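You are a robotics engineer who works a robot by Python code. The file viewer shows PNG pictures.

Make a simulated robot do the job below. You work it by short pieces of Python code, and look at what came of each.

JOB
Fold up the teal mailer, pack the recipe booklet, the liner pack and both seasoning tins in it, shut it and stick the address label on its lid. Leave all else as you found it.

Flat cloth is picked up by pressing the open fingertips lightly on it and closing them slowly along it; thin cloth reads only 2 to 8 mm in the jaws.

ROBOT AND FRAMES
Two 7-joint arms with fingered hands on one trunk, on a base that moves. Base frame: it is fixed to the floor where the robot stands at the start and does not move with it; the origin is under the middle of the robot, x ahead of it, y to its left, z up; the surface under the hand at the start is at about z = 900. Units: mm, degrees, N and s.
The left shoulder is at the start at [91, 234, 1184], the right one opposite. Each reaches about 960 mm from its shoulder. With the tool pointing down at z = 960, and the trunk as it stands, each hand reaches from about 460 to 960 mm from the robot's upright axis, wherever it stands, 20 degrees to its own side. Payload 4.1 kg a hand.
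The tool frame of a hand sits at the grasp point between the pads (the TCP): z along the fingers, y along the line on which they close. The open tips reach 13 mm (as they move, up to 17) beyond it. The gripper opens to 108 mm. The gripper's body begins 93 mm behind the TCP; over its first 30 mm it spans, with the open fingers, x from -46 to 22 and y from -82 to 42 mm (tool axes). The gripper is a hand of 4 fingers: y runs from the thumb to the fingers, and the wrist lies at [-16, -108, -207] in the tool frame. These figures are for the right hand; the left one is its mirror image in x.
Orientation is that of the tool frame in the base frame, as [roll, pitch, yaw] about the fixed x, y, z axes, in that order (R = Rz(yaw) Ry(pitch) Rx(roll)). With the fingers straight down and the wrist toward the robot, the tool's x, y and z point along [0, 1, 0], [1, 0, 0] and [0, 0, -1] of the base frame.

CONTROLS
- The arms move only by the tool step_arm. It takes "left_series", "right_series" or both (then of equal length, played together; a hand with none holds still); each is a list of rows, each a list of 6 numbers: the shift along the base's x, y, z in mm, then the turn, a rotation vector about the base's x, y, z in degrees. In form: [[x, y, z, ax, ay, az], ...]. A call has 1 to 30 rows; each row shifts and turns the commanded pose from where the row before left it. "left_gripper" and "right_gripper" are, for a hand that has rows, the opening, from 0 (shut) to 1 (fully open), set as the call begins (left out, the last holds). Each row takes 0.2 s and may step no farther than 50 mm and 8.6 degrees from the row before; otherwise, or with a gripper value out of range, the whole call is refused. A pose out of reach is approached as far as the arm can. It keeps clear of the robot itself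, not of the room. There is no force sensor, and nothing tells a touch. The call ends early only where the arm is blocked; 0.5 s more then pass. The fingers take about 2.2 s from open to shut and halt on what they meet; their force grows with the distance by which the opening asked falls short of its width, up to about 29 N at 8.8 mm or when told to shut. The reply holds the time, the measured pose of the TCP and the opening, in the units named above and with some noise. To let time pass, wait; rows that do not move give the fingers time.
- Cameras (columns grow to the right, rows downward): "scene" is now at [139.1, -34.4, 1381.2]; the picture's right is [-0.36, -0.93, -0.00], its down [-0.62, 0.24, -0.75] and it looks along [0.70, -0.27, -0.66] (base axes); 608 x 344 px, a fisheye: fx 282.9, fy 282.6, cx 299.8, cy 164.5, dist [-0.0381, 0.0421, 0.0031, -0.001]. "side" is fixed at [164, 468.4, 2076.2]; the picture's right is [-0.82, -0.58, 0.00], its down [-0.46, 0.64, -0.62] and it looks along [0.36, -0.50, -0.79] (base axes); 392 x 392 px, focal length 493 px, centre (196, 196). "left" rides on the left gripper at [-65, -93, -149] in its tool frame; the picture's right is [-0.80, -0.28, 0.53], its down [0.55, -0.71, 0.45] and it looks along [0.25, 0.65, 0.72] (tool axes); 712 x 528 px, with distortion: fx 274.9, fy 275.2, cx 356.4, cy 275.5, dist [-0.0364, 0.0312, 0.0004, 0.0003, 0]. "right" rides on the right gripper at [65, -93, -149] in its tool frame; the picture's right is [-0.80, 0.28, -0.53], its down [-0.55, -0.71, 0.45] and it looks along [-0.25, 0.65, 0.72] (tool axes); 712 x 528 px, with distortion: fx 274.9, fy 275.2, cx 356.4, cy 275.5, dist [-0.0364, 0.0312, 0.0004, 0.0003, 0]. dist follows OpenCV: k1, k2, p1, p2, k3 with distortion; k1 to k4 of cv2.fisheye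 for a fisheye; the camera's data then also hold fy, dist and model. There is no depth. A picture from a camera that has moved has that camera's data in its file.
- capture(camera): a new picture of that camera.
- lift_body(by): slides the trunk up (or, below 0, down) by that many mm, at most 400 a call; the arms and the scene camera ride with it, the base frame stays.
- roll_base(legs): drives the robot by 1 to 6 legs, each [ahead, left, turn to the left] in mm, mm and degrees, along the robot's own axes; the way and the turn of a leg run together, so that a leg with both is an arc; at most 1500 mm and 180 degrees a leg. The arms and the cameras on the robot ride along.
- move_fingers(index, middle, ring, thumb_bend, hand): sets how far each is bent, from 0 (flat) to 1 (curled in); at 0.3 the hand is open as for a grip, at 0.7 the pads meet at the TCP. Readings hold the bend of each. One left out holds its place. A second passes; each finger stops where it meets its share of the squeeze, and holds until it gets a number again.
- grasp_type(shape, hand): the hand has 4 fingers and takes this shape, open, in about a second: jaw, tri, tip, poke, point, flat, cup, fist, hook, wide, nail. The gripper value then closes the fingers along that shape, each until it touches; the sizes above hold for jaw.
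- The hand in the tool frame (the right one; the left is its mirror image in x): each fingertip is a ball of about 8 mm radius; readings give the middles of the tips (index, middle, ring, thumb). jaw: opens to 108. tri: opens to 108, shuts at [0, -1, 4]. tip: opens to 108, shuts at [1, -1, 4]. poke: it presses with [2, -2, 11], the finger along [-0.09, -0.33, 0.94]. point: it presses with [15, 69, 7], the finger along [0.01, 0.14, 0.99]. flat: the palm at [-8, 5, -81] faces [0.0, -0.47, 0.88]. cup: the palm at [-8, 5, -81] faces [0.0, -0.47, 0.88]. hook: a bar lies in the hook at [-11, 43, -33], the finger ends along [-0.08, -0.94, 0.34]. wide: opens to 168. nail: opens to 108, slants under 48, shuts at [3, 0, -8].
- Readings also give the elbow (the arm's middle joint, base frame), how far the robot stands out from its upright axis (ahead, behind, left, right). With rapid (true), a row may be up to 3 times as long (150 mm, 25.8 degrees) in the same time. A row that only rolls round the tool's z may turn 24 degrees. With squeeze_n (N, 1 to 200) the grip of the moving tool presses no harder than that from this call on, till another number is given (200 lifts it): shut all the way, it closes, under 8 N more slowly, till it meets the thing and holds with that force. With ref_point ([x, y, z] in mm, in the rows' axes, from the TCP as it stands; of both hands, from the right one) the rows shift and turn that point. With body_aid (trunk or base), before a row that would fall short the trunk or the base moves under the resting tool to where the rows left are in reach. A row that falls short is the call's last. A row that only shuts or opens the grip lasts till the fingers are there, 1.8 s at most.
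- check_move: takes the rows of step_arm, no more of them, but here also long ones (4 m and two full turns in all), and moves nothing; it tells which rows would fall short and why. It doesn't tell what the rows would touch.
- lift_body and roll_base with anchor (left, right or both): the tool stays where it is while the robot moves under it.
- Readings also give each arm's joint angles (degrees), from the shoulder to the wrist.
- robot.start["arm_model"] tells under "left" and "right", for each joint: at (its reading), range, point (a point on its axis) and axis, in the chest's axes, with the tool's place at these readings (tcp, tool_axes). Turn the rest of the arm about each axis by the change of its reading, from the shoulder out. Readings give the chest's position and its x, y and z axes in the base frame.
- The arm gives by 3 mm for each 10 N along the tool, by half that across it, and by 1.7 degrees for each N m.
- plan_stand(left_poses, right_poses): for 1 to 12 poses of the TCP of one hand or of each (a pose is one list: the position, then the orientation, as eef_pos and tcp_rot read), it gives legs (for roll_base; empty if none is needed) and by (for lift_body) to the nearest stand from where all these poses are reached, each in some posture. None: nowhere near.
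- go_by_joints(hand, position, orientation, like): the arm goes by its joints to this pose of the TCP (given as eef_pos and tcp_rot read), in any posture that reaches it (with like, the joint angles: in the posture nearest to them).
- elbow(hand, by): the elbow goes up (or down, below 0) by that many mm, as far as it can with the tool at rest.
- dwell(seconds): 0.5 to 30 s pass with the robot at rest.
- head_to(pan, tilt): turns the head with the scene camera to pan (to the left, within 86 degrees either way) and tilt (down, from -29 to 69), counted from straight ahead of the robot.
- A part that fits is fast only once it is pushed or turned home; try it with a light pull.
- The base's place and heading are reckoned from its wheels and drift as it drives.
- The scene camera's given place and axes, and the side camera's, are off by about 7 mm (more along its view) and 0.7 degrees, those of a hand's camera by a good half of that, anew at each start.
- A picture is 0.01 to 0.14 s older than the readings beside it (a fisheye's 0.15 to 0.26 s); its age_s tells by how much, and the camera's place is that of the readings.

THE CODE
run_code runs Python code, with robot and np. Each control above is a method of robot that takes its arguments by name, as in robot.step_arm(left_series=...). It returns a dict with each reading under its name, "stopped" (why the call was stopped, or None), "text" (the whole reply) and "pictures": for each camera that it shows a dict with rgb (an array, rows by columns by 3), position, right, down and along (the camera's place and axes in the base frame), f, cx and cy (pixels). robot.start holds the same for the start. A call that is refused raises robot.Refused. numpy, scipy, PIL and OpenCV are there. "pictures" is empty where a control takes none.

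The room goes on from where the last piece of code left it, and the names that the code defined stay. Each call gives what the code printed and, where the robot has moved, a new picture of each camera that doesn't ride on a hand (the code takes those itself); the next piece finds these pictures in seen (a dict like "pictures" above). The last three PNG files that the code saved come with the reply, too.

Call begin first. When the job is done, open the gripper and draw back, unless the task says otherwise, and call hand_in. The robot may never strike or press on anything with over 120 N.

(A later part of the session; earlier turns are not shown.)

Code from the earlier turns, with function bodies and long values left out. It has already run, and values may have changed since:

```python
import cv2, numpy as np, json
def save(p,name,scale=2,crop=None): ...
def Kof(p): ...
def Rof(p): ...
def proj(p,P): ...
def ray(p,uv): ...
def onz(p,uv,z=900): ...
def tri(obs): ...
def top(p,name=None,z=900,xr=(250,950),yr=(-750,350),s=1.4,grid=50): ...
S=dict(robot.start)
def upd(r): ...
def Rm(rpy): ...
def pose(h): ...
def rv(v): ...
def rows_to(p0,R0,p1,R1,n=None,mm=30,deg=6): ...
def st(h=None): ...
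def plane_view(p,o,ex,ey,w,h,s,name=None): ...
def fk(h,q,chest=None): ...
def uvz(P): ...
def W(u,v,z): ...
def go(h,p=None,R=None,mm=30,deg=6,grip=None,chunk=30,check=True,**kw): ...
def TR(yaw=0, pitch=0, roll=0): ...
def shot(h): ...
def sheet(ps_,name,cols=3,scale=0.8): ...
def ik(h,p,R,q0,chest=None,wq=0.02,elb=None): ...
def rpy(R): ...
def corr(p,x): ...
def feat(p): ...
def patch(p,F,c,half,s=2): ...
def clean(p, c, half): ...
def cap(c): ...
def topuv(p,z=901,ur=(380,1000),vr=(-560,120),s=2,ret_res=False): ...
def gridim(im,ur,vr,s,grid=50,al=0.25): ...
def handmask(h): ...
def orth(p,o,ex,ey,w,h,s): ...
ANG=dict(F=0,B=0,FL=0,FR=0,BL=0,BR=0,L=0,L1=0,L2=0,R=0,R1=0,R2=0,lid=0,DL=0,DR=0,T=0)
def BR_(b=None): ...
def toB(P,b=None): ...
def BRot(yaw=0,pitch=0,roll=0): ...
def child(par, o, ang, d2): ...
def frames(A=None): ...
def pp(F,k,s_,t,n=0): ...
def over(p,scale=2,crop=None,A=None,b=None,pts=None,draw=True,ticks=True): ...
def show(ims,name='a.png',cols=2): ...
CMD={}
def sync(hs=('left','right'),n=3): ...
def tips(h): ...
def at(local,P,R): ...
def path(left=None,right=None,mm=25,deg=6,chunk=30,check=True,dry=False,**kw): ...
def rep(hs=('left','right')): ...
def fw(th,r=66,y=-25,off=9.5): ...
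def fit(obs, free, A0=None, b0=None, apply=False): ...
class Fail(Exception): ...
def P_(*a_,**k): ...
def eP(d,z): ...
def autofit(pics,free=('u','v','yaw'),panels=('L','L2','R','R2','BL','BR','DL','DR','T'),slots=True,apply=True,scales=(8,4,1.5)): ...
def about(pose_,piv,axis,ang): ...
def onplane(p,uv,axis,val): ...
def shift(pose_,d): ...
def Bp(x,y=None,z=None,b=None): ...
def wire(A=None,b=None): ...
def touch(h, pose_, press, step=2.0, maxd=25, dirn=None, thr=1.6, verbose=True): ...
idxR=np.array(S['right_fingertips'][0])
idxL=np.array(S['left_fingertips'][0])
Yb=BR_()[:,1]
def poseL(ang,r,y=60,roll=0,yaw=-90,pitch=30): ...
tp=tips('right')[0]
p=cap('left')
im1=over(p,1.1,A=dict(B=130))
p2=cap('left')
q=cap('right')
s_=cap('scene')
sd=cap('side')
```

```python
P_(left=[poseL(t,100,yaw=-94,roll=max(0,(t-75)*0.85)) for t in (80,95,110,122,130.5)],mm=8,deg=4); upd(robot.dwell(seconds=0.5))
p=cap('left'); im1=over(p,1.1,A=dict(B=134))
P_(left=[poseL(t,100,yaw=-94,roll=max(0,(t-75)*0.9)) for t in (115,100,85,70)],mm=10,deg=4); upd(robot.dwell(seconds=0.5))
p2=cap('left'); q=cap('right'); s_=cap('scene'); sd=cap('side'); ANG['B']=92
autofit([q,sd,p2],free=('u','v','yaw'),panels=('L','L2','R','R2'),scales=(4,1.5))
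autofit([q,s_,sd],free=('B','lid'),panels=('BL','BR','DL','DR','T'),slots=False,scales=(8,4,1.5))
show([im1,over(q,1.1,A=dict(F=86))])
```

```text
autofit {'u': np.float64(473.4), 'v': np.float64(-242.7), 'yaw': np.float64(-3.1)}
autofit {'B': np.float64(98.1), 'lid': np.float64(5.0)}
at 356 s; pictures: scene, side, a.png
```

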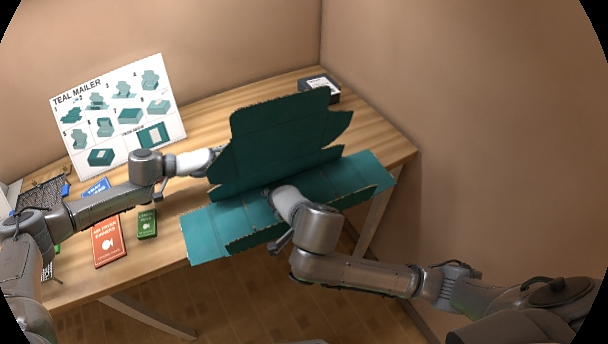

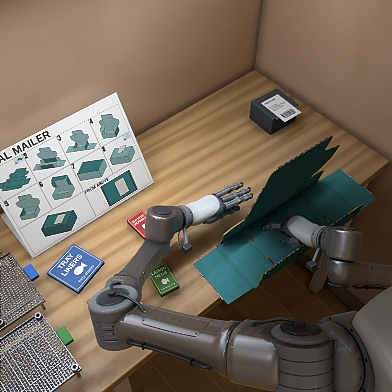

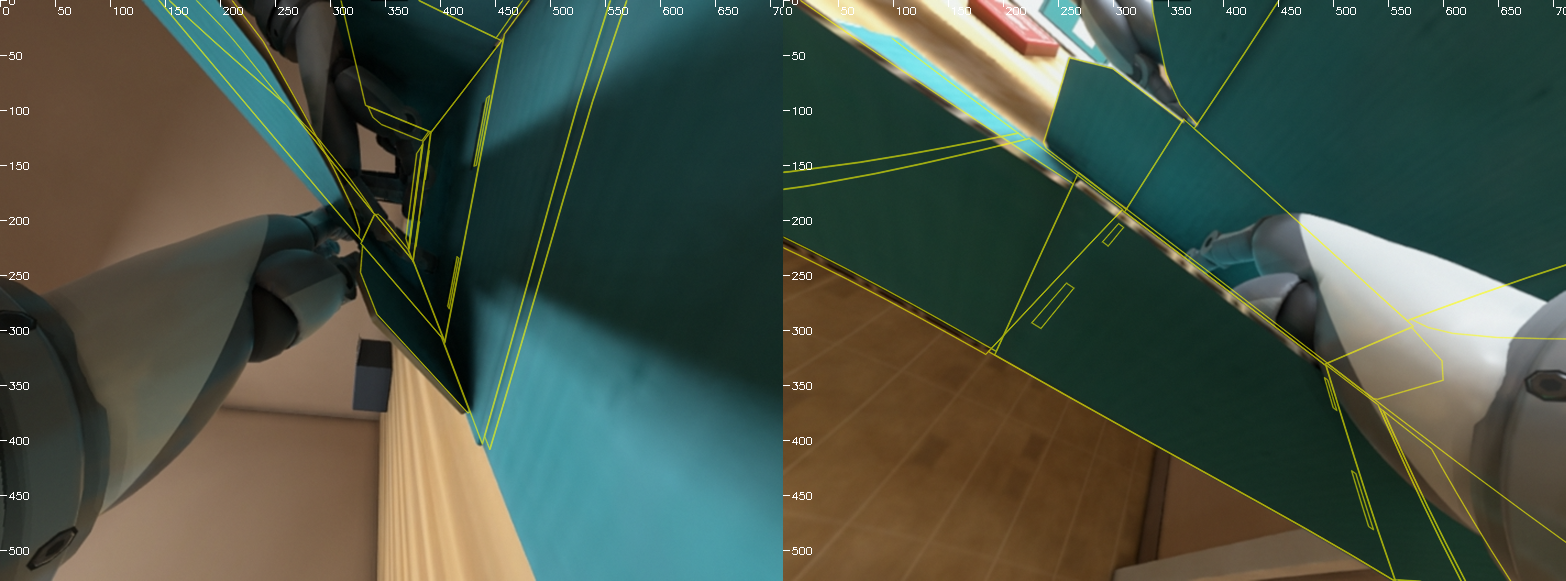

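```python
P_(left=at(idxL,Bp(115,235,100),BRot(-90,30)))
upd(robot.grasp_type(shape='point',hand='left')); upd(robot.dwell(seconds=0.5)); idxL=np.array(S['left_fingertips'][0]); print(S['left_fingertips'])
def earP(sx,sy,ang,s=56,z=48,off=9.5):
    t=np.radians(ang); d=np.array([-sx*np.sin(t),sy*np.cos(t)]); n=np.array([sx*np.cos(t),sy*np.sin(t)])
    xy=np.array([sx*80.5,sy*119])+s*d+off*n; return Bp(xy[0],xy[1],z)
Rl=BRot(-92,36)
P_(left=[at(idxL,Bp(105,215,55),Rl),at(idxL,Bp(100,175,48),Rl)],mm=15)
P_(left=[at(idxL,earP(1,1,t),Rl) for t in (5,20,35,50,65,80)],mm=6); upd(robot.dwell(seconds=0.5)); rep()
p=cap('left'); q=cap('right'); ANG.update(BL=80,B=92)
show([over(p,1.1),over(q,1.1)])
```

```text
[[-14.7, 68.0, -0.3], [11.0, -6.7, -60.2], [27.0, -9.5, -67.0], [-10.5, 34.0, -28.2]]
left tcpB [ 46.3 196.1  10. ] err [2.7 3.7 2.2] [-1.  1.  1.] elb [ 384.  419. 1124.] q [ 27  62 -63  97 -14  30  62] w 103.6
   tipsB [[31.9, 141.5, 51.5], [58.1, 238.5, 54.0], [74.6, 243.8, 57.3], [36.1, 186.3, 53.1]] [0.27, 0.99, 1.0, 0.98]
right tcpB [-26.2  41.2  -7.2] err [-0.1 -0.2  5.7] [-0.  -2.2 -0.1] elb [  53. -421.  959.] q [ 20  23 -60 120 -12 -76  54] w 103.8
   tipsB [[37.6, 55.7, 8.7], [-48.9, 30.6, 50.9], [-53.2, 13.3, 55.8], [0.2, 52.4, 28.7]] [0.29, 1.0, 1.0, 0.99]
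at 366 s; pictures: scene, side, a.png
```

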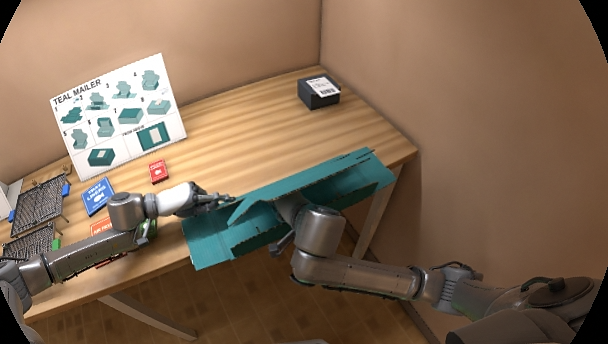

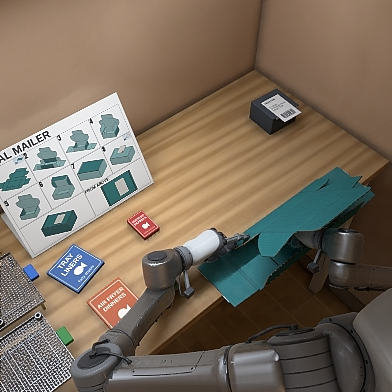

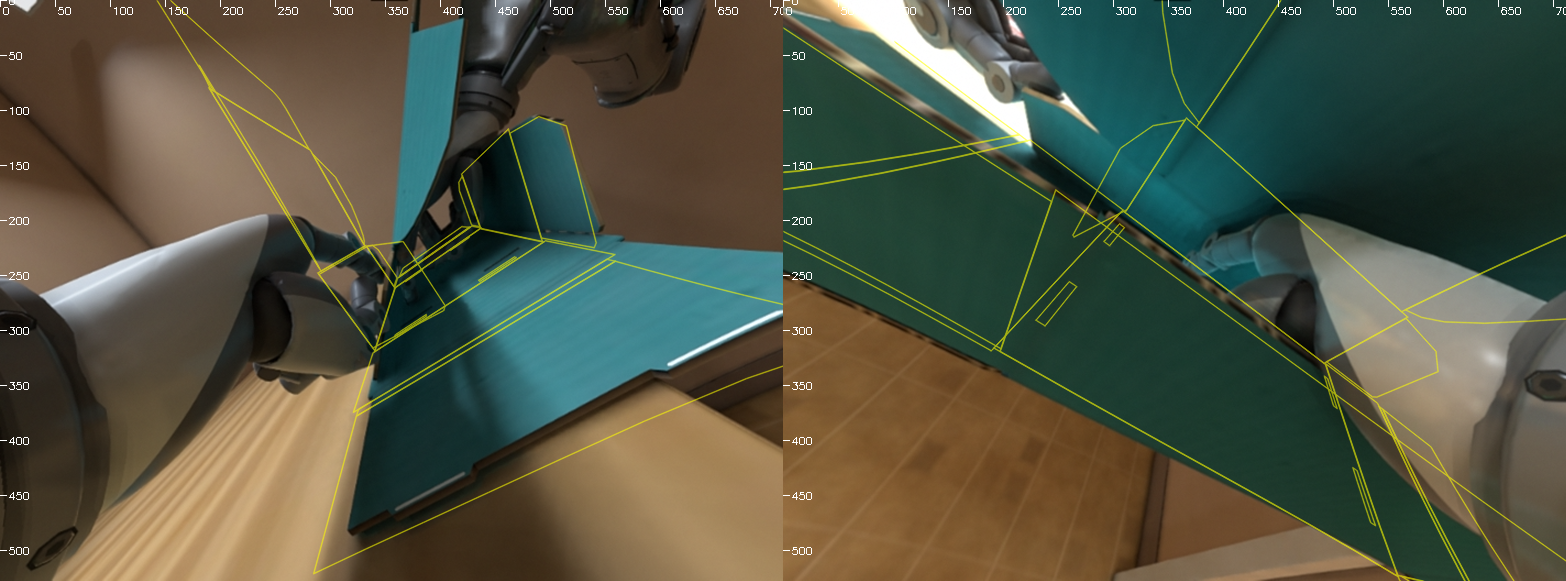

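```python
P_(left=[at(idxL,earP(1,1,t),Rl) for t in (65,50,35,20,5)]+[at(idxL,Bp(100,178,48),Rl),at(idxL,Bp(105,215,55),Rl),at(idxL,Bp(40,235,70),Rl)],mm=8); upd(robot.dwell(seconds=0.5)); rep()
p=cap('left'); q=cap('right'); s_=cap('scene'); sd=cap('side'); ANG.update(BL=0,B=105)
autofit([q,sd,p],free=('u','v','yaw'),panels=('L','L2','R','R2'),scales=(8,4,1.5))
autofit([q,s_,sd,p],free=('B','lid'),panels=('BR','DL','DR','T'),slots=False,scales=(8,4,1.5))
show([over(p,1.1),over(q,1.1)])
```

```text
left tcpB [ 56.  292.   29.5] err [-0.6  2.7 -0.3] [-0.3 -0.1  0.2] elb [ 360.  468. 1173.] q [ 23  72 -59  96 -11  41  58] w 0.1
   tipsB [[39.0, 237.5, 69.3], [67.8, 333.5, 74.4], [84.4, 338.4, 78.0], [45.0, 281.6, 72.3]] [0.28, 0.99, 1.0, 0.98]
right tcpB [-23.2  43.8  -9.4] err [2.8 2.4 3.5] [ 0.  -1.3  0.5] elb [  57. -422.  960.] q [ 20  23 -60 120 -10 -76  54] w 103.6
   tipsB [[43.2, 60.4, 7.6], [-43.6, 33.1, 49.9], [-48.9, 15.8, 54.1], [3.6, 55.5, 26.0]] [0.28, 1.0, 1.0, 0.99]
autofit {'u': np.float64(482.9), 'v': np.float64(-249.5), 'yaw': np.float64(4.7)}
autofit {'B': np.float64(108.8), 'lid': np.float64(-2.0)}
at 372 s; pictures: scene, side, a.png
```

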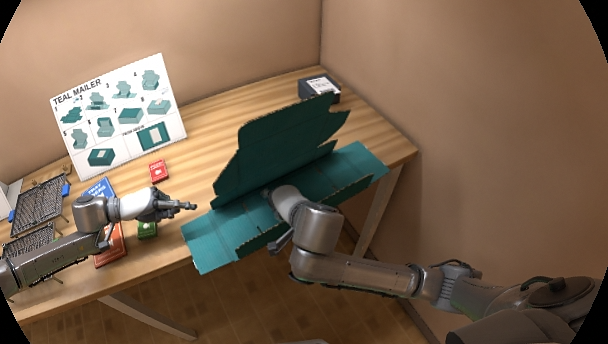

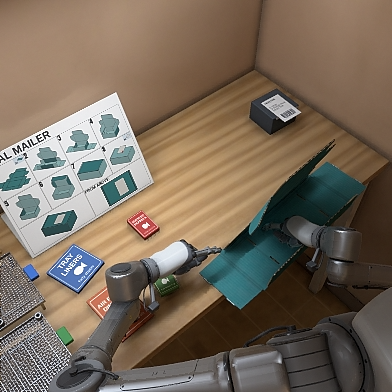

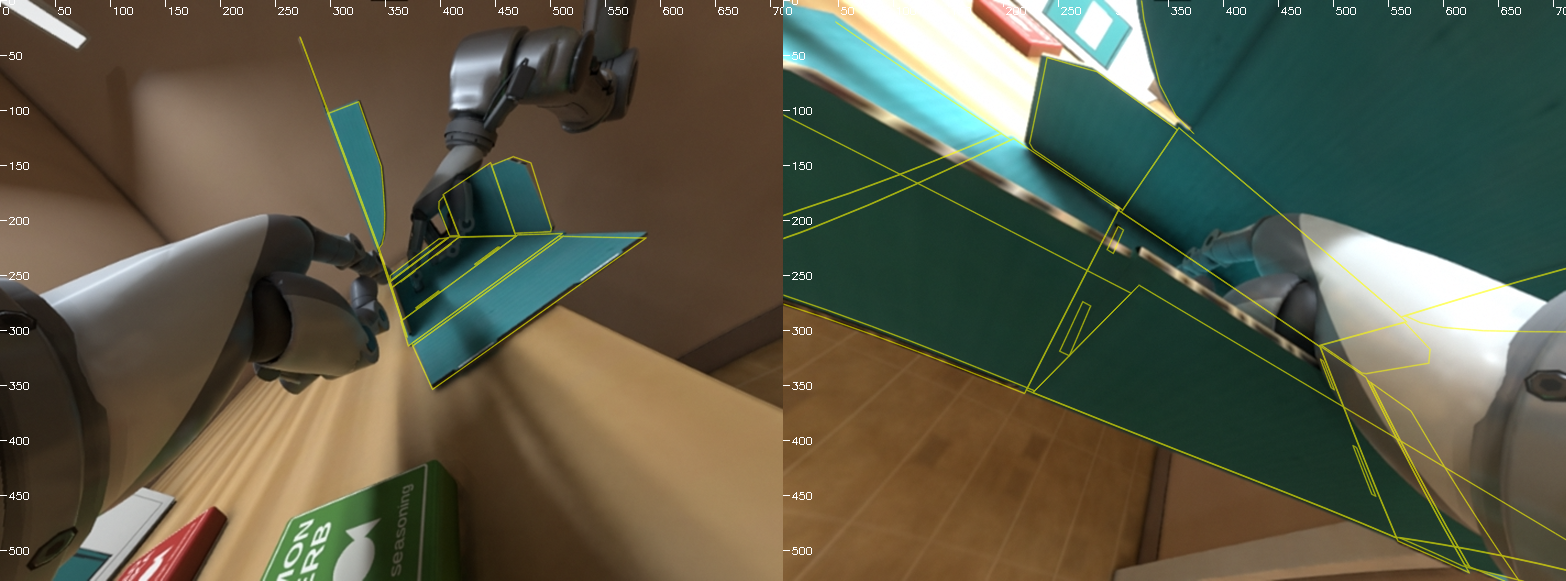

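```python
Yb=BR_()[:,1]; ANG['F']=84
def bwP(th,r=62,y=100,off=10):
    t=np.radians(th); return Bp(80.5+r*np.cos(t)-off*np.sin(t),y,r*np.sin(t)+off*np.cos(t))
Rl=BRot(-62,28)
P_(left=[at(idxL,Bp(15,215,75),Rl),at(idxL,Bp(15,150,62),Rl),at(idxL,bwP(122,y=105),Rl)],mm=15)
P_(left=[at(idxL,bwP(t,y=105),Rl) for t in (110,100,90,80,70)],mm=6); upd(robot.dwell(seconds=0.5)); rep()
q=cap('right'); s_=cap('scene'); sd=cap('side'); ANG.update(B=72)
autofit([q,s_,sd],free=('B','lid'),panels=('BR','DR','T'),slots=False,scales=(8,4,1.5))
P_(left=[at(idxL,bwP(t,y=105),Rl) for t in (85,100,115)],mm=10); upd(robot.dwell(seconds=0.5))
p=cap('left'); q=cap('right'); s_=cap('scene'); sd=cap('side'); ANG.update(B=92)
autofit([q,sd,p],free=('u','v','yaw'),panels=('L','L2','R','R2'),scales=(4,1.5))
autofit([q,s_,sd],free=('B','lid'),panels=('BR','DR','T'),slots=False,scales=(12,8,4,1.5))
show([over(p,1.1),over(s_,2.2,(140,20,420,284))])
```

```text
left tcpB [ 75.  165.1  28.4] err [-2.1  0.3 -1.1] [-0.4 -0.1 -0.1] elb [ 341.  413. 1064.] q [ 17  54 -53 122  -4 -30  55] w 0.1
   tipsB [[90.1, 104.8, 61.4], [67.9, 201.3, 78.5], [79.0, 214.7, 82.9], [73.5, 145.6, 69.4]] [0.28, 0.99, 1.0, 0.98]
right tcpB [-26.1  53.9  -8.6] err [3.1 1.9 4.3] [ 0.  -1.4  0.3] elb [  59. -418.  958.] q [ 20  23 -60 120 -11 -76  54] w 0.0
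   tipsB [[40.9, 62.0, 7.2], [-47.8, 46.1, 50.7], [-55.5, 29.8, 54.9], [2.1, 61.7, 26.9]] [0.28, 1.0, 1.0, 0.99]
autofit {'B': np.float64(67.6), 'lid': np.float64(6.4)}
autofit {'u': np.float64(481.7), 'v': np.float64(-245.5), 'yaw': np.float64(4.6)}
autofit {'B': np.float64(84.6), 'lid': np.float64(3.7)}
at 382 s; pictures: scene, side, a.png
```

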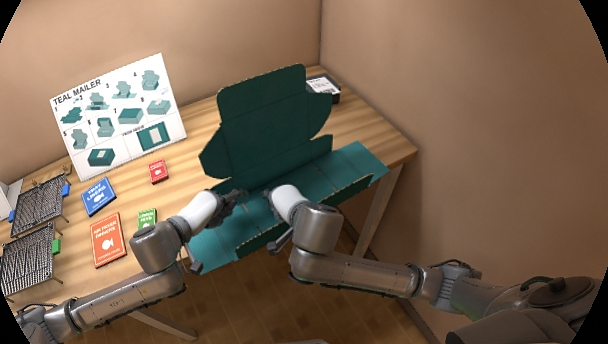

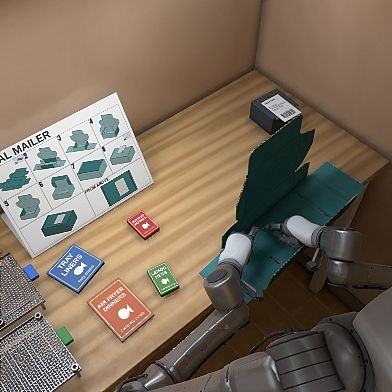

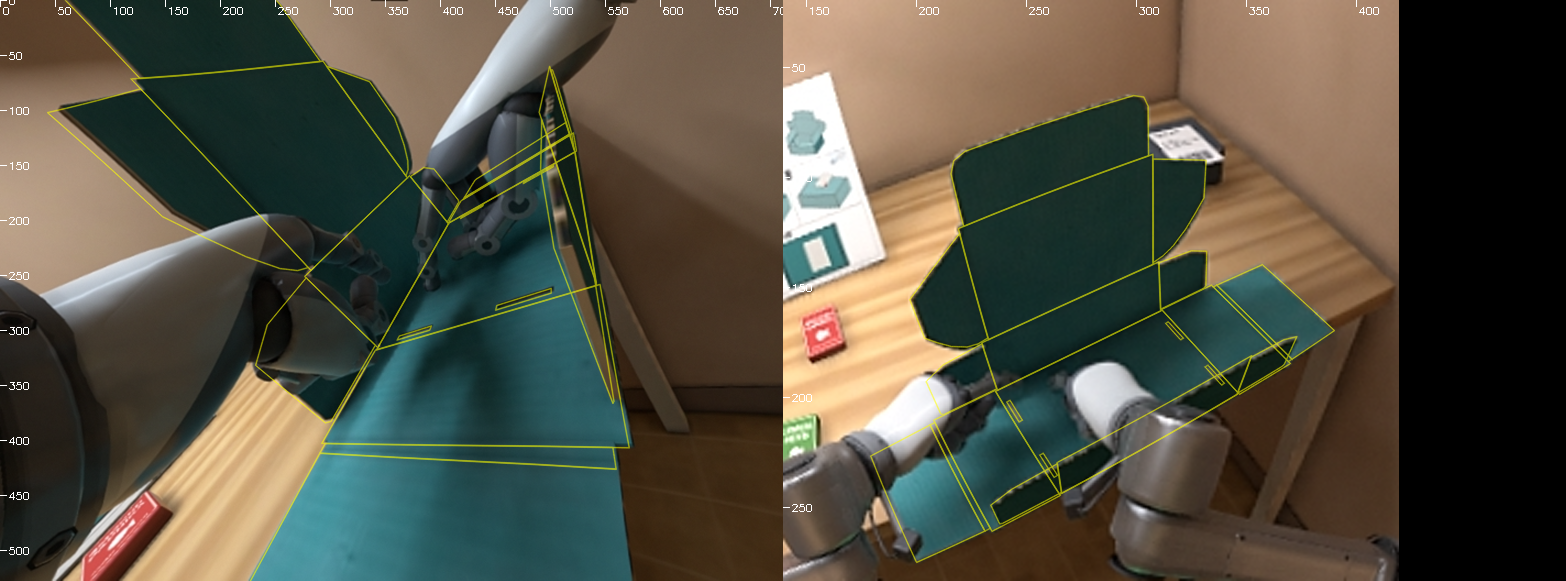

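```python
Rl=BRot(-92,22)
P_(left=[at(idxL,Bp(25,150,60),BRot(-62,28)),at(idxL,Bp(30,222,60),BRot(-75,25)),at(idxL,Bp(105,222,45),Rl),at(idxL,Bp(104,176,22),Rl)],mm=18)
P_(left=[at(idxL,earP(1,1,t,z=21),Rl) for t in (0,15,30,45)],mm=5); upd(robot.dwell(seconds=0.5)); rep()
p=cap('left'); q=cap('right'); s_=cap('scene'); sd=cap('side'); ANG.update(BL=45)
autofit([q,s_,sd],free=('B','lid'),panels=('BR','DR','T'),slots=False,scales=(8,4,1.5))
show([over(p,1.1),over(q,1.1)])
```

```text
left tcpB [ 62.5 229.4  -5.9] err [-2.   1.7 -1.1] [-0.2  0.   0.3] elb [ 411.  438. 1204.] q [ 39  72 -82 109  -4  10  58] w 0.3
   tipsB [[44.4, 167.5, 19.6], [74.0, 258.7, 47.8], [90.3, 264.4, 52.8], [51.4, 208.9, 33.1]] [0.28, 0.99, 1.0, 0.98]
right tcpB [-25.4  49.3  -8.2] err [2.9 1.4 4.7] [ 0.  -1.4  0.2] elb [  56. -423.  959.] q [ 20  23 -60 120 -11 -76  54] w 103.6
   tipsB [[41.4, 55.9, 6.9], [-47.1, 41.5, 51.1], [-54.8, 25.2, 55.3], [2.7, 57.1, 27.3]] [0.28, 1.0, 1.0, 0.99]
autofit {'B': np.float64(89.7), 'lid': np.float64(4.6)}
at 389 s; pictures: scene, side, a.png
```

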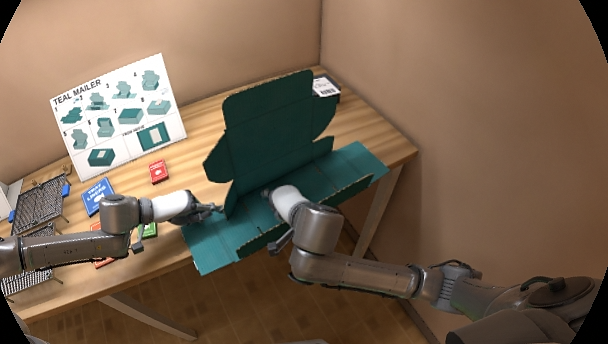

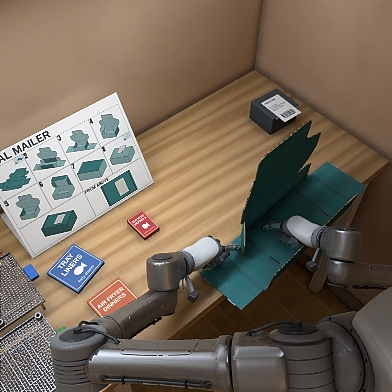

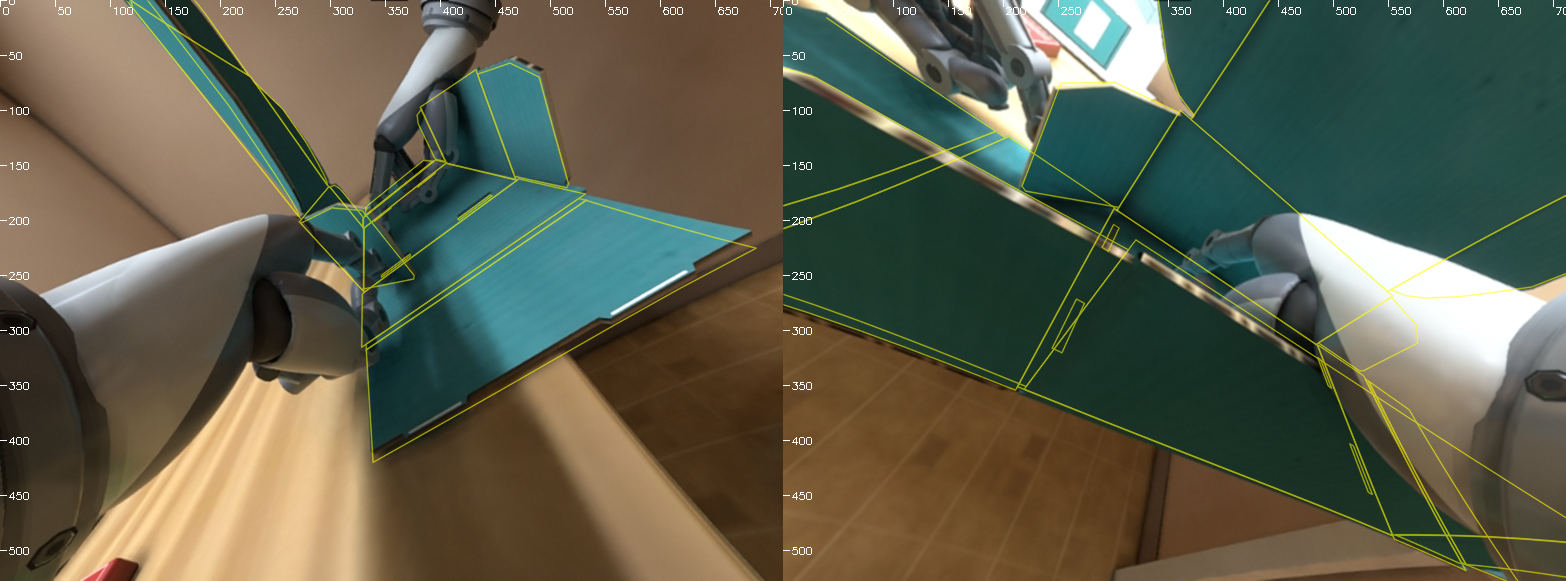

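```python
P_(left=[at(idxL,earP(1,1,t,z=22,s=52),Rl) for t in (60,75,90,105,118,130)],mm=6); upd(robot.dwell(seconds=0.5)); rep()
p=cap('left'); q=cap('right'); ims=[over(p,1.6,(200,100,560,364),A=dict(BL=130)),over(q,1.6,(150,20,510,284),A=dict(BL=130))]
P_(left=[at(idxL,earP(1,1,t,z=22,s=52),Rl) for t in (110,90,70)]+[at(idxL,Bp(10,200,70),BRot(-85,15))],mm=12); upd(robot.dwell(seconds=0.5))
p=cap('left'); q=cap('right'); s_=cap('scene'); sd=cap('side'); ANG.update(BL=90)
autofit([q,sd,p],free=('u','v','yaw'),panels=('L','L2','R','R2'),scales=(4,1.5))
autofit([q,s_,sd],free=('B','lid'),panels=('BR','DR','T'),slots=False,scales=(8,4,1.5))
show(ims+[over(p,1.6,(200,100,560,364)),over(q,1.6,(150,20,510,284))])
```

```text
left tcpB [ 50.4 156.8  -3.7] err [-1.   1.5  0.1] [-0.3  0.1  0.1] elb [ 444.  389. 1185.] q [ 46  64 -86 109  -4   2  61] w 0.3
   tipsB [[33.3, 93.2, 22.4], [62.0, 186.2, 49.9], [78.3, 191.8, 54.9], [39.3, 136.4, 35.3]] [0.27, 0.99, 1.0, 0.98]
right tcpB [-25.7  48.9  -8. ] err [2.6 1.  4.9] [ 0.  -1.4  0.1] elb [  56. -420.  963.] q [ 20  23 -60 120 -11 -76  54] w 103.6
   tipsB [[40.9, 56.0, 7.1], [-47.5, 41.2, 51.3], [-55.2, 24.8, 55.5], [2.4, 56.7, 27.5]] [0.28, 1.0, 1.0, 0.99]
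autofit {'u': np.float64(482.9), 'v': np.float64(-248.8), 'yaw': np.float64(5.0)}
autofit {'B': np.float64(87.8), 'lid': np.float64(5.8)}
at 397 s; pictures: scene, side, a.png
```

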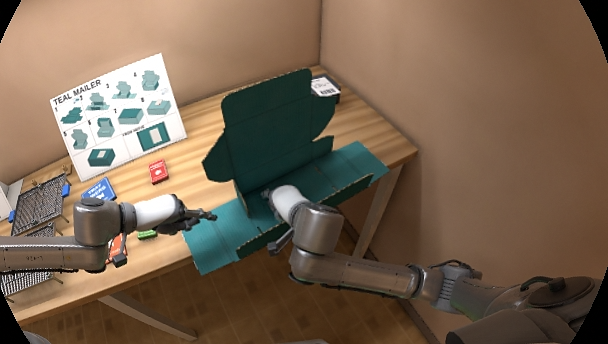

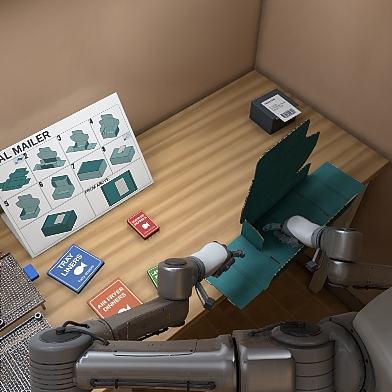

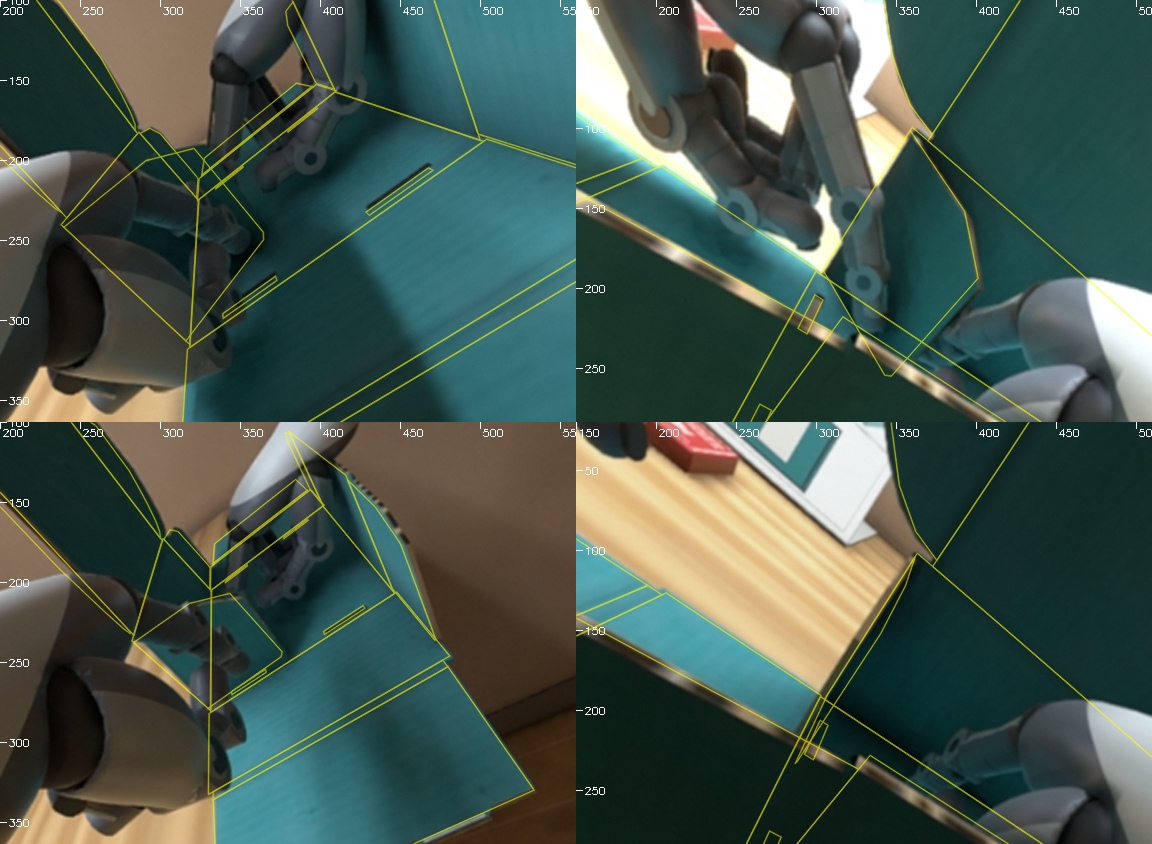

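```python
ANG.update(BL=88)
P_(left=(Bp(0,270,140),BRot(-80,5)))
upd(robot.grasp_type(shape='jaw',hand='left')); upd(robot.step_arm(left_series=[[0]*6],left_gripper=0.7))
P_(right=[at(idxR,Bp(40,45,25),BRot(0,4)),at(idxR,Bp(38,20,125),BRot(0,2))],mm=15,chunk=6)
P_(right=[at(idxR,Bp(-40,-100,135),BRot(10,5)),at(idxR,Bp(-110,-140,110),BRot(20,10))],chunk=6)
q=cap('right'); p=cap('left')
P_(left=(Bp(12,15,135),BRot(-83,0))); p2=cap('left'); s_=cap('scene')
autofit([q,p,p2],free=('u','v','yaw'),panels=('L','L2','R','R2'),scales=(4,1.5)); rep()
show([over(p2,1.1),over(q,1.1)])
```

```text
autofit {'u': np.float64(478.8), 'v': np.float64(-247.6), 'yaw': np.float64(4.8)}
left tcpB [ 13.1  10.5 132.3] err [-2.8 -3.  -2.7] [-0.1 -0.4 -0. ] elb [ 510.  163. 1428.] q [ 104   44 -119  119   36  -24   78] w 74.8
   tipsB [[10.8, -34.8, 127.6], [28.3, -33.6, 128.2], [45.2, -31.6, 132.9], [12.4, 57.5, 128.9]] [0.42, 0.42, 0.42, 0.43]
right tcpB [-160.8 -179.4   97. ] err [ 2.2  0.3 -1.1] [ 0.3  0.3 -0. ] elb [-122. -591. 1111.] q [  4  62 -14 138  61 -58   5] w 0.1
   tipsB [[-103.4, -143.6, 108.5], [-173.2, -195.1, 157.4], [-172.6, -213.1, 161.9], [-137.2, -159.2, 130.8]] [0.28, 1.0, 1.0, 0.99]
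at 411 s; pictures: scene, side, a.png
```

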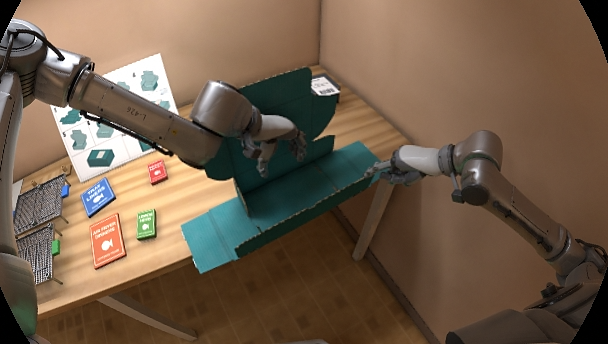

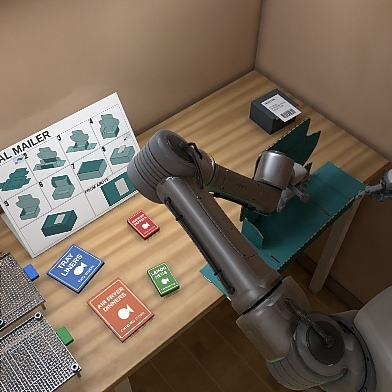

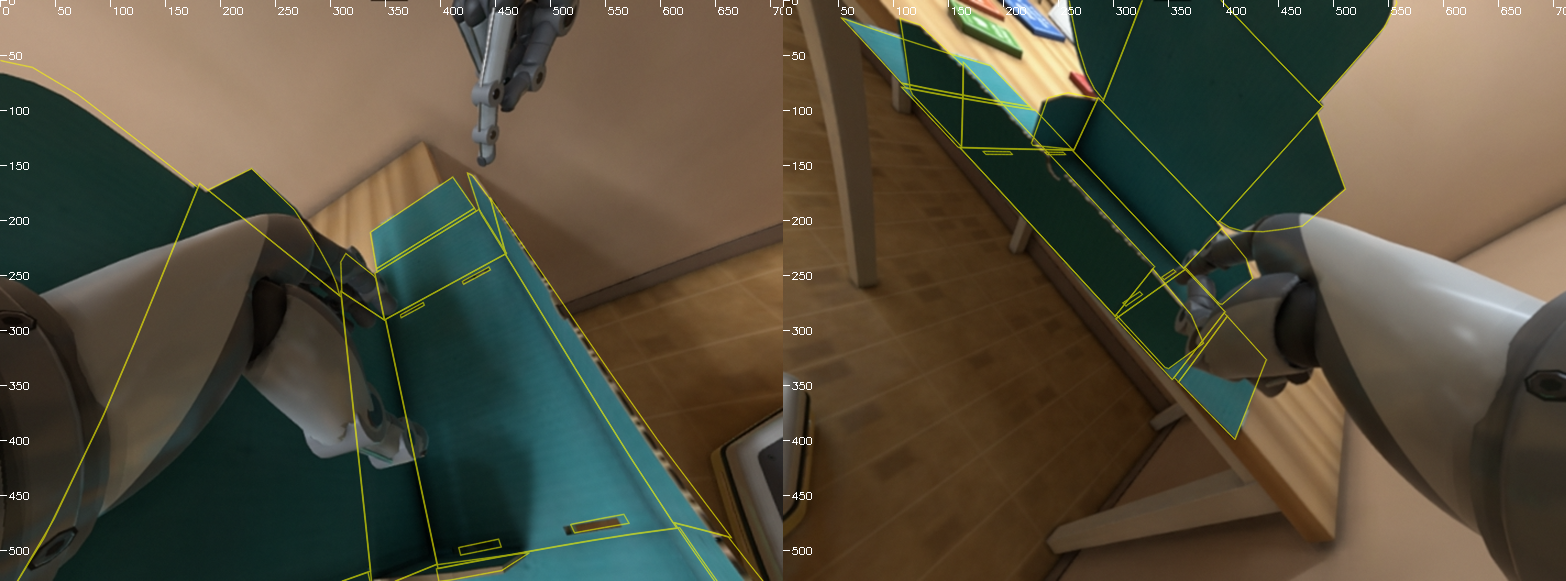

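```python
ANG['F']=86
Rl=BRot(-78,0)
P_(left=[(Bp(-2,15,120),Rl),(Bp(-2,15,30),Rl)],mm=20); sync(('left',)); rep(['left'])
P_(left=(Bp(-2,15,9.5),Rl),mm=5); upd(robot.dwell(seconds=0.5)); rep(['left'])
def guard():
    e=uvz(S['right_elbow'])
    if e[1]<-575 and (e[0]<330 or e[2]>1080): upd(robot.elbow(hand='right',by=-50)); print('elbow',e.round(),'->',uvz(S['right_elbow']).round())
def PG(right,**k):
    for w in (right if isinstance(right,list) else [right]): guard(); P_(right=w,chunk=4,**k)
p=cap('left'); autofit([p,cap('right')],free=('u','v','yaw'),panels=('L','L2','R','R2'),scales=(4,1.5))
PG([at(idxR,Bp(-125,-172,90),BRot(25,18)),at(idxR,Bp(-108,-172,22),BRot(30,22))],mm=20)
PG([at(idxR,earP(-1,-1,t,z=21,s=53),BRot(30+t*0.32,22)) for t in (0,15,30,45)],mm=6,deg=3); upd(robot.dwell(seconds=0.5)); rep()
p=cap('left'); q=cap('right'); ANG['FR']=45
show([over(p,1.6,(300,60,660,324)),over(q,0.8)])
```

```text
left tcpB [-4.3 13.1 29. ] err [-0.1 -0.   0. ] [-0.  0. -0.] elb [ 525.  158. 1312.] q [  87   39 -115  115   22  -34   84] w 74.8
   tipsB [[-2.8, -32.3, 24.2], [14.5, -29.6, 24.8], [31.3, -26.2, 29.4], [-8.9, 59.9, 25.7]] [0.42, 0.42, 0.42, 0.43]
left tcpB [-2.5 15.  15.1] err [-0.5  0.   5.6] [-0.4 -0.2 -0.1] elb [ 526.  159. 1300.] q [  84   39 -115  113   20  -33   85] w 73.2
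   tipsB [[-1.2, -32.5, 11.4], [15.2, -27.1, 11.0], [32.9, -24.3, 15.8], [-7.3, 60.6, 11.6]] [0.42, 0.42, 0.42, 0.43]
autofit {'u': np.float64(480.8), 'v': np.float64(-249.7), 'yaw': np.float64(4.0)}
elbow [-119. -589. 1110.] -> [-107. -558. 1060.]
left tcpB [-5.  17.4 15.6] err [-1.   0.2  6.1] [-0.3 -0.1 -0.1] elb [ 527.  161. 1301.] q [  85   39 -115  113   20  -33   85] w 73.9
   tipsB [[-3.8, -28.5, 12.0], [14.0, -21.7, 12.2], [31.0, -21.4, 16.2], [-9.6, 60.7, 12.8]] [0.42, 0.44, 0.42, 0.42]
right tcpB [ -82.7 -217.3   -4.9] err [ 1.2  1.2 -0.3] [ 0.4 -0.2  0. ] elb [ -34. -549. 1041.] q [ 14  46 -12 102  95 -63 -54] w 103.6
   tipsB [[-49.1, -162.4, 22.0], [-96.8, -245.5, 50.4], [-89.4, -262.2, 53.5], [-75.2, -194.7, 34.4]] [0.28, 1.0, 1.0, 0.99]
at 425 s; pictures: scene, side, a.png
```

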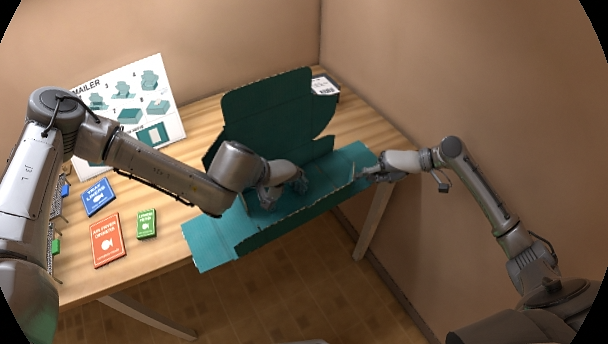

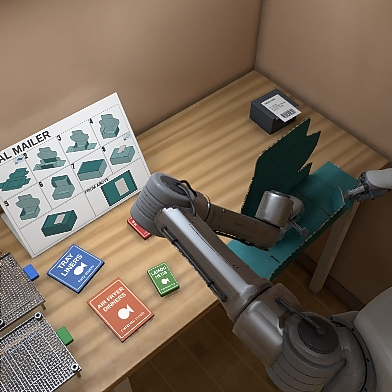

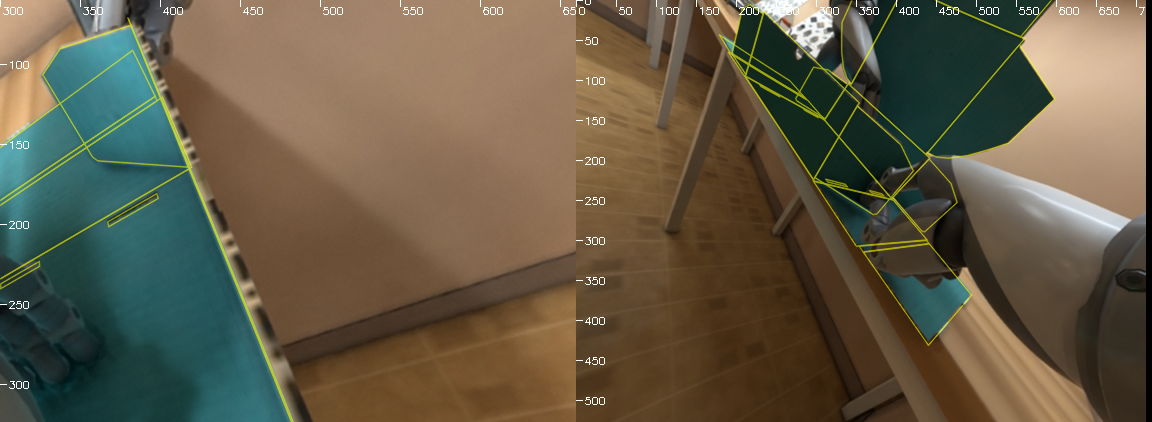

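```python
PG([at(idxR,earP(-1,-1,t,z=22,s=53),BRot(30+t*0.32,22)) for t in (60,75,90,105,118,131)],mm=6,deg=3); upd(robot.dwell(seconds=0.5)); rep(['right'])
p=cap('left'); ims=[over(p,2,(260,40,520,300),A=dict(FR=131))]
PG([at(idxR,earP(-1,-1,t,z=22,s=53),BRot(30+t*0.32,22)) for t in (110,90,65)]+[at(idxR,Bp(-20,-175,50),BRot(60,12))],mm=12); upd(robot.dwell(seconds=0.5))
p=cap('left'); q=cap('right'); ANG['FR']=90; rep(['right']); print(S['stands out'])
show(ims+[over(p,2,(260,40,520,300)),over(q,1)],cols=3)
```

```text
right tcpB [ -36.7 -156.1   -5.5] err [ 2.3  0.1 -1.9] [ 0.4  0.  -0.2] elb [  85. -539. 1056.] q [ 31  39 -21  86 103 -82 -71] w 103.5
   tipsB [[-30.8, -91.6, 20.8], [-36.2, -187.6, 49.8], [-22.0, -199.0, 53.0], [-40.4, -132.6, 33.8]] [0.28, 1.0, 1.0, 0.99]
right tcpB [ -36.6 -240.7   35.3] err [ 3.2 -0.2 -0.4] [ 0.2 -0.2 -0.4] elb [  70. -573. 1091.] q [ 32  47 -19  90  97 -80 -60] w 103.9
   tipsB [[-16.5, -176.7, 49.3], [-37.8, -262.8, 95.0], [-26.0, -276.4, 99.3], [-32.1, -211.3, 70.3]] [0.28, 1.0, 1.0, 0.99]
[681.0, 289.0, 433.0, 573.0]
at 437 s; pictures: scene, side
```

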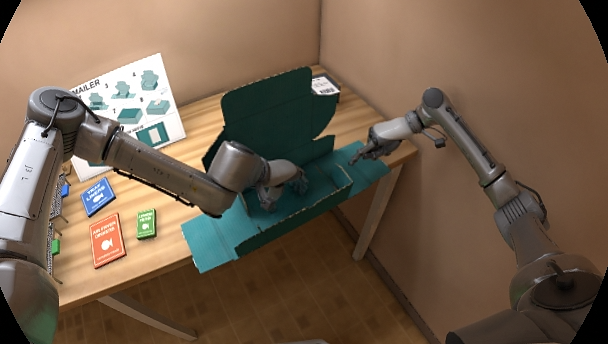

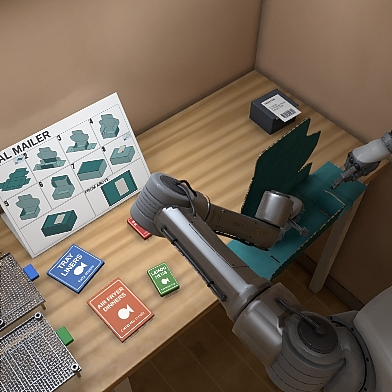

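View /workdir/runs/start0/a.png

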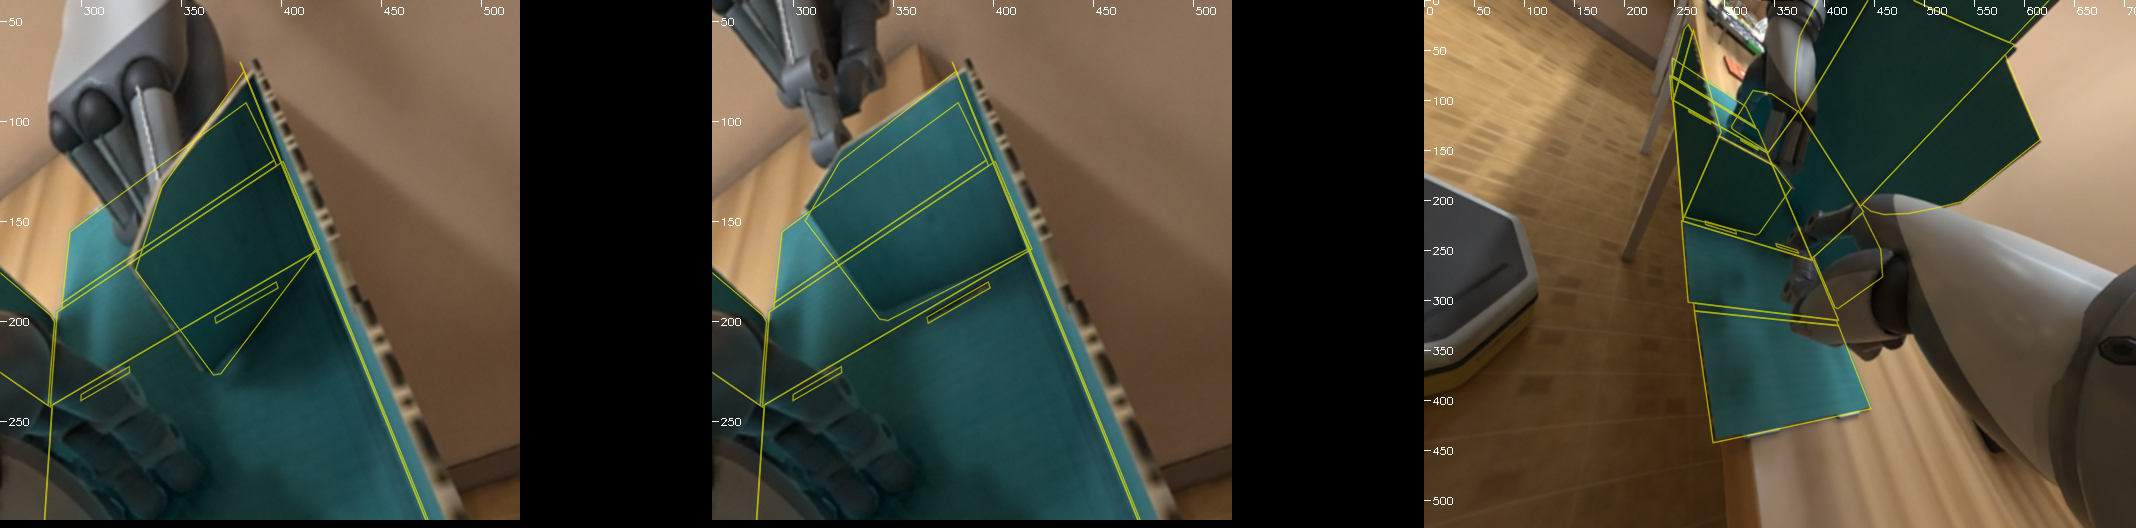

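```python
ANG.update(FR=89,F=84.5)
P=onz(p,(490,272),0)[0]; print('baseboard v',uvz(P).round())
def wristv(ps_): return uvz(ps_[0]+ps_[1]@np.array([-16,-108,-207])).round()
W1=[at(idxR,Bp(20,-205,50),BRot(62,2)),at(idxR,Bp(70,-212,40),BRot(66,0)),at(idxR,Bp(108,-208,30),BRot(70,0)),at(idxR,Bp(108,-176,22),BRot(75,0))]
W2=[at(idxR,earP(1,-1,t,z=22,s=55),BRot(75-t*0.05,min(22,t*0.25))) for t in (0,15,30,45,60,75,90,105,118,131)]
print([wristv(w)[1] for w in W1+W2])
PG(W1,mm=15); rep(['right']); q=cap('right'); sd=cap('side')
PG(W2[:4],mm=6,deg=3); upd(robot.dwell(seconds=0.5)); rep(['right']); q2=cap('right'); ANG['BR']=45
show([over(q,1,A=dict(BR=0)),over(q2,1)])
```

```text
baseboard v [ 394. -754.    0.]
[np.float64(-633.0), np.float64(-633.0), np.float64(-628.0), np.float64(-597.0), np.float64(-596.0), np.float64(-610.0), np.float64(-620.0), np.float64(-625.0), np.float64(-626.0), np.float64(-623.0), np.float64(-617.0), np.float64(-602.0), np.float64(-589.0), np.float64(-576.0)]
right tcpB [ 105.7 -246.    20.7] err [ 0.3 -0.2 -1.2] [ 0.1  0.3 -0.5] elb [ 287. -454. 1195.] q [ 67  25 -34  30  88 -89 -90] w 103.9
   tipsB [[109.1, -177.5, 20.5], [114.0, -255.0, 83.1], [129.3, -264.1, 88.5], [104.5, -209.8, 49.1]] [0.28, 1.0, 1.0, 0.99]
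right tcpB [  40.9 -233.5    7.5] err [-2.5 -0.5 -1.1] [ 0.1  0.2 -0.4] elb [ 188. -521. 1121.] q [ 49  35 -25  60  95 -90 -79] w 103.9
   tipsB [[46.8, -166.3, 20.6], [45.1, -254.4, 67.5], [59.7, -265.0, 71.8], [39.2, -203.2, 42.0]] [0.28, 1.0, 1.0, 0.99]
at 447 s; pictures: scene, side, a.png
```

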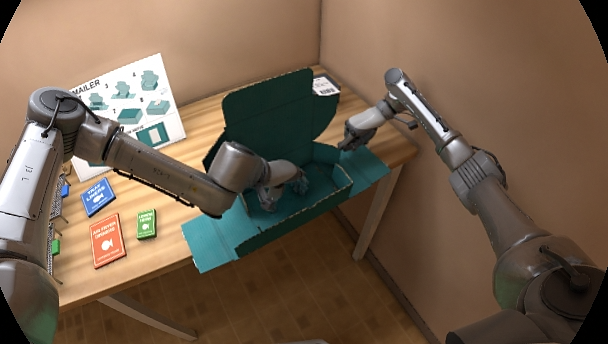

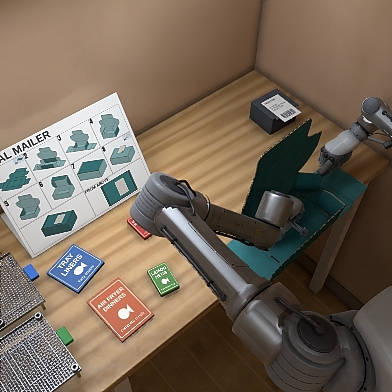

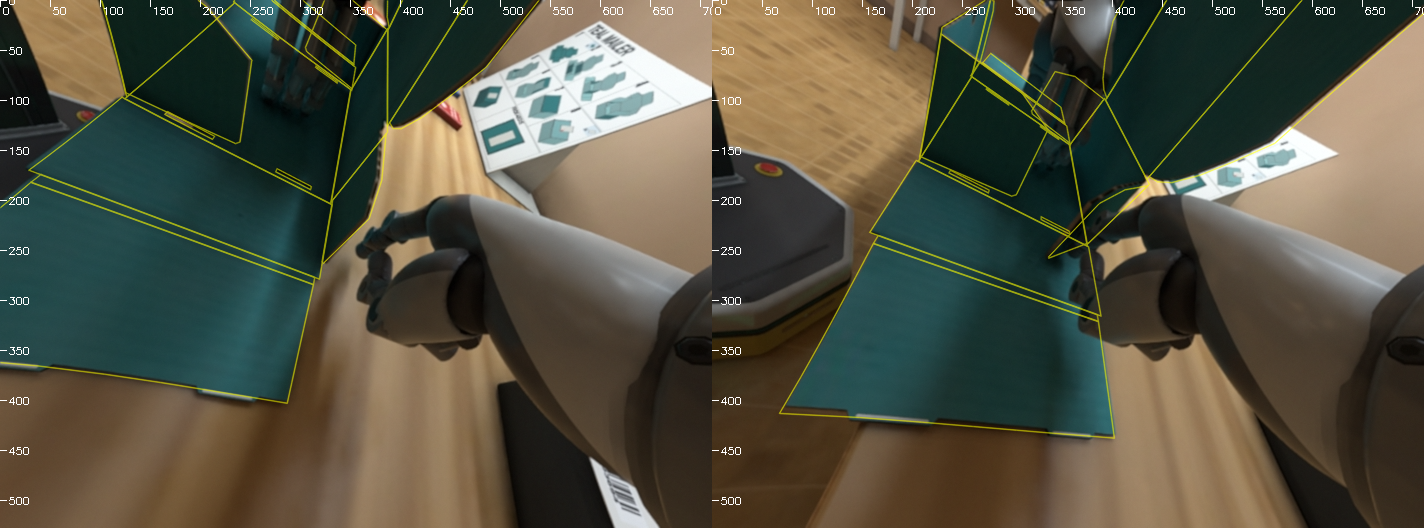

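```python
PG(W2[4:],mm=6,deg=3); upd(robot.dwell(seconds=0.5)); rep(['right']); q=cap('right'); p=cap('left')
ims=[over(q,1.8,(250,60,510,320),A=dict(BR=131))]
PG([W2[7],W2[6],W2[4],at(idxR,Bp(10,-185,60),BRot(55,10))],mm=12); upd(robot.dwell(seconds=0.5))
q=cap('right'); p=cap('left'); s_=cap('scene'); ANG['BR']=89
autofit([q,s_,cap('side')],free=('B','lid'),panels=('DR','T'),slots=False,scales=(4,1.5))
show(ims+[over(q,1.8,(200,60,460,320)),over(p,1.8,(220,40,480,300))],cols=3)
```

```text
right tcpB [  22.5 -153.6   -3.8] err [-1.6  0.9 -0.2] [ 0.3  0.4 -0.2] elb [ 136. -515. 1063.] q [ 37  34 -22  76 100 -81 -71] w 103.6
   tipsB [[32.3, -91.2, 22.7], [21.4, -185.0, 51.6], [34.9, -197.2, 54.7], [20.5, -129.8, 35.5]] [0.28, 1.0, 1.0, 0.99]
autofit {'B': np.float64(94.2), 'lid': np.float64(-3.4)}
at 461 s; pictures: scene, side, a.png
```

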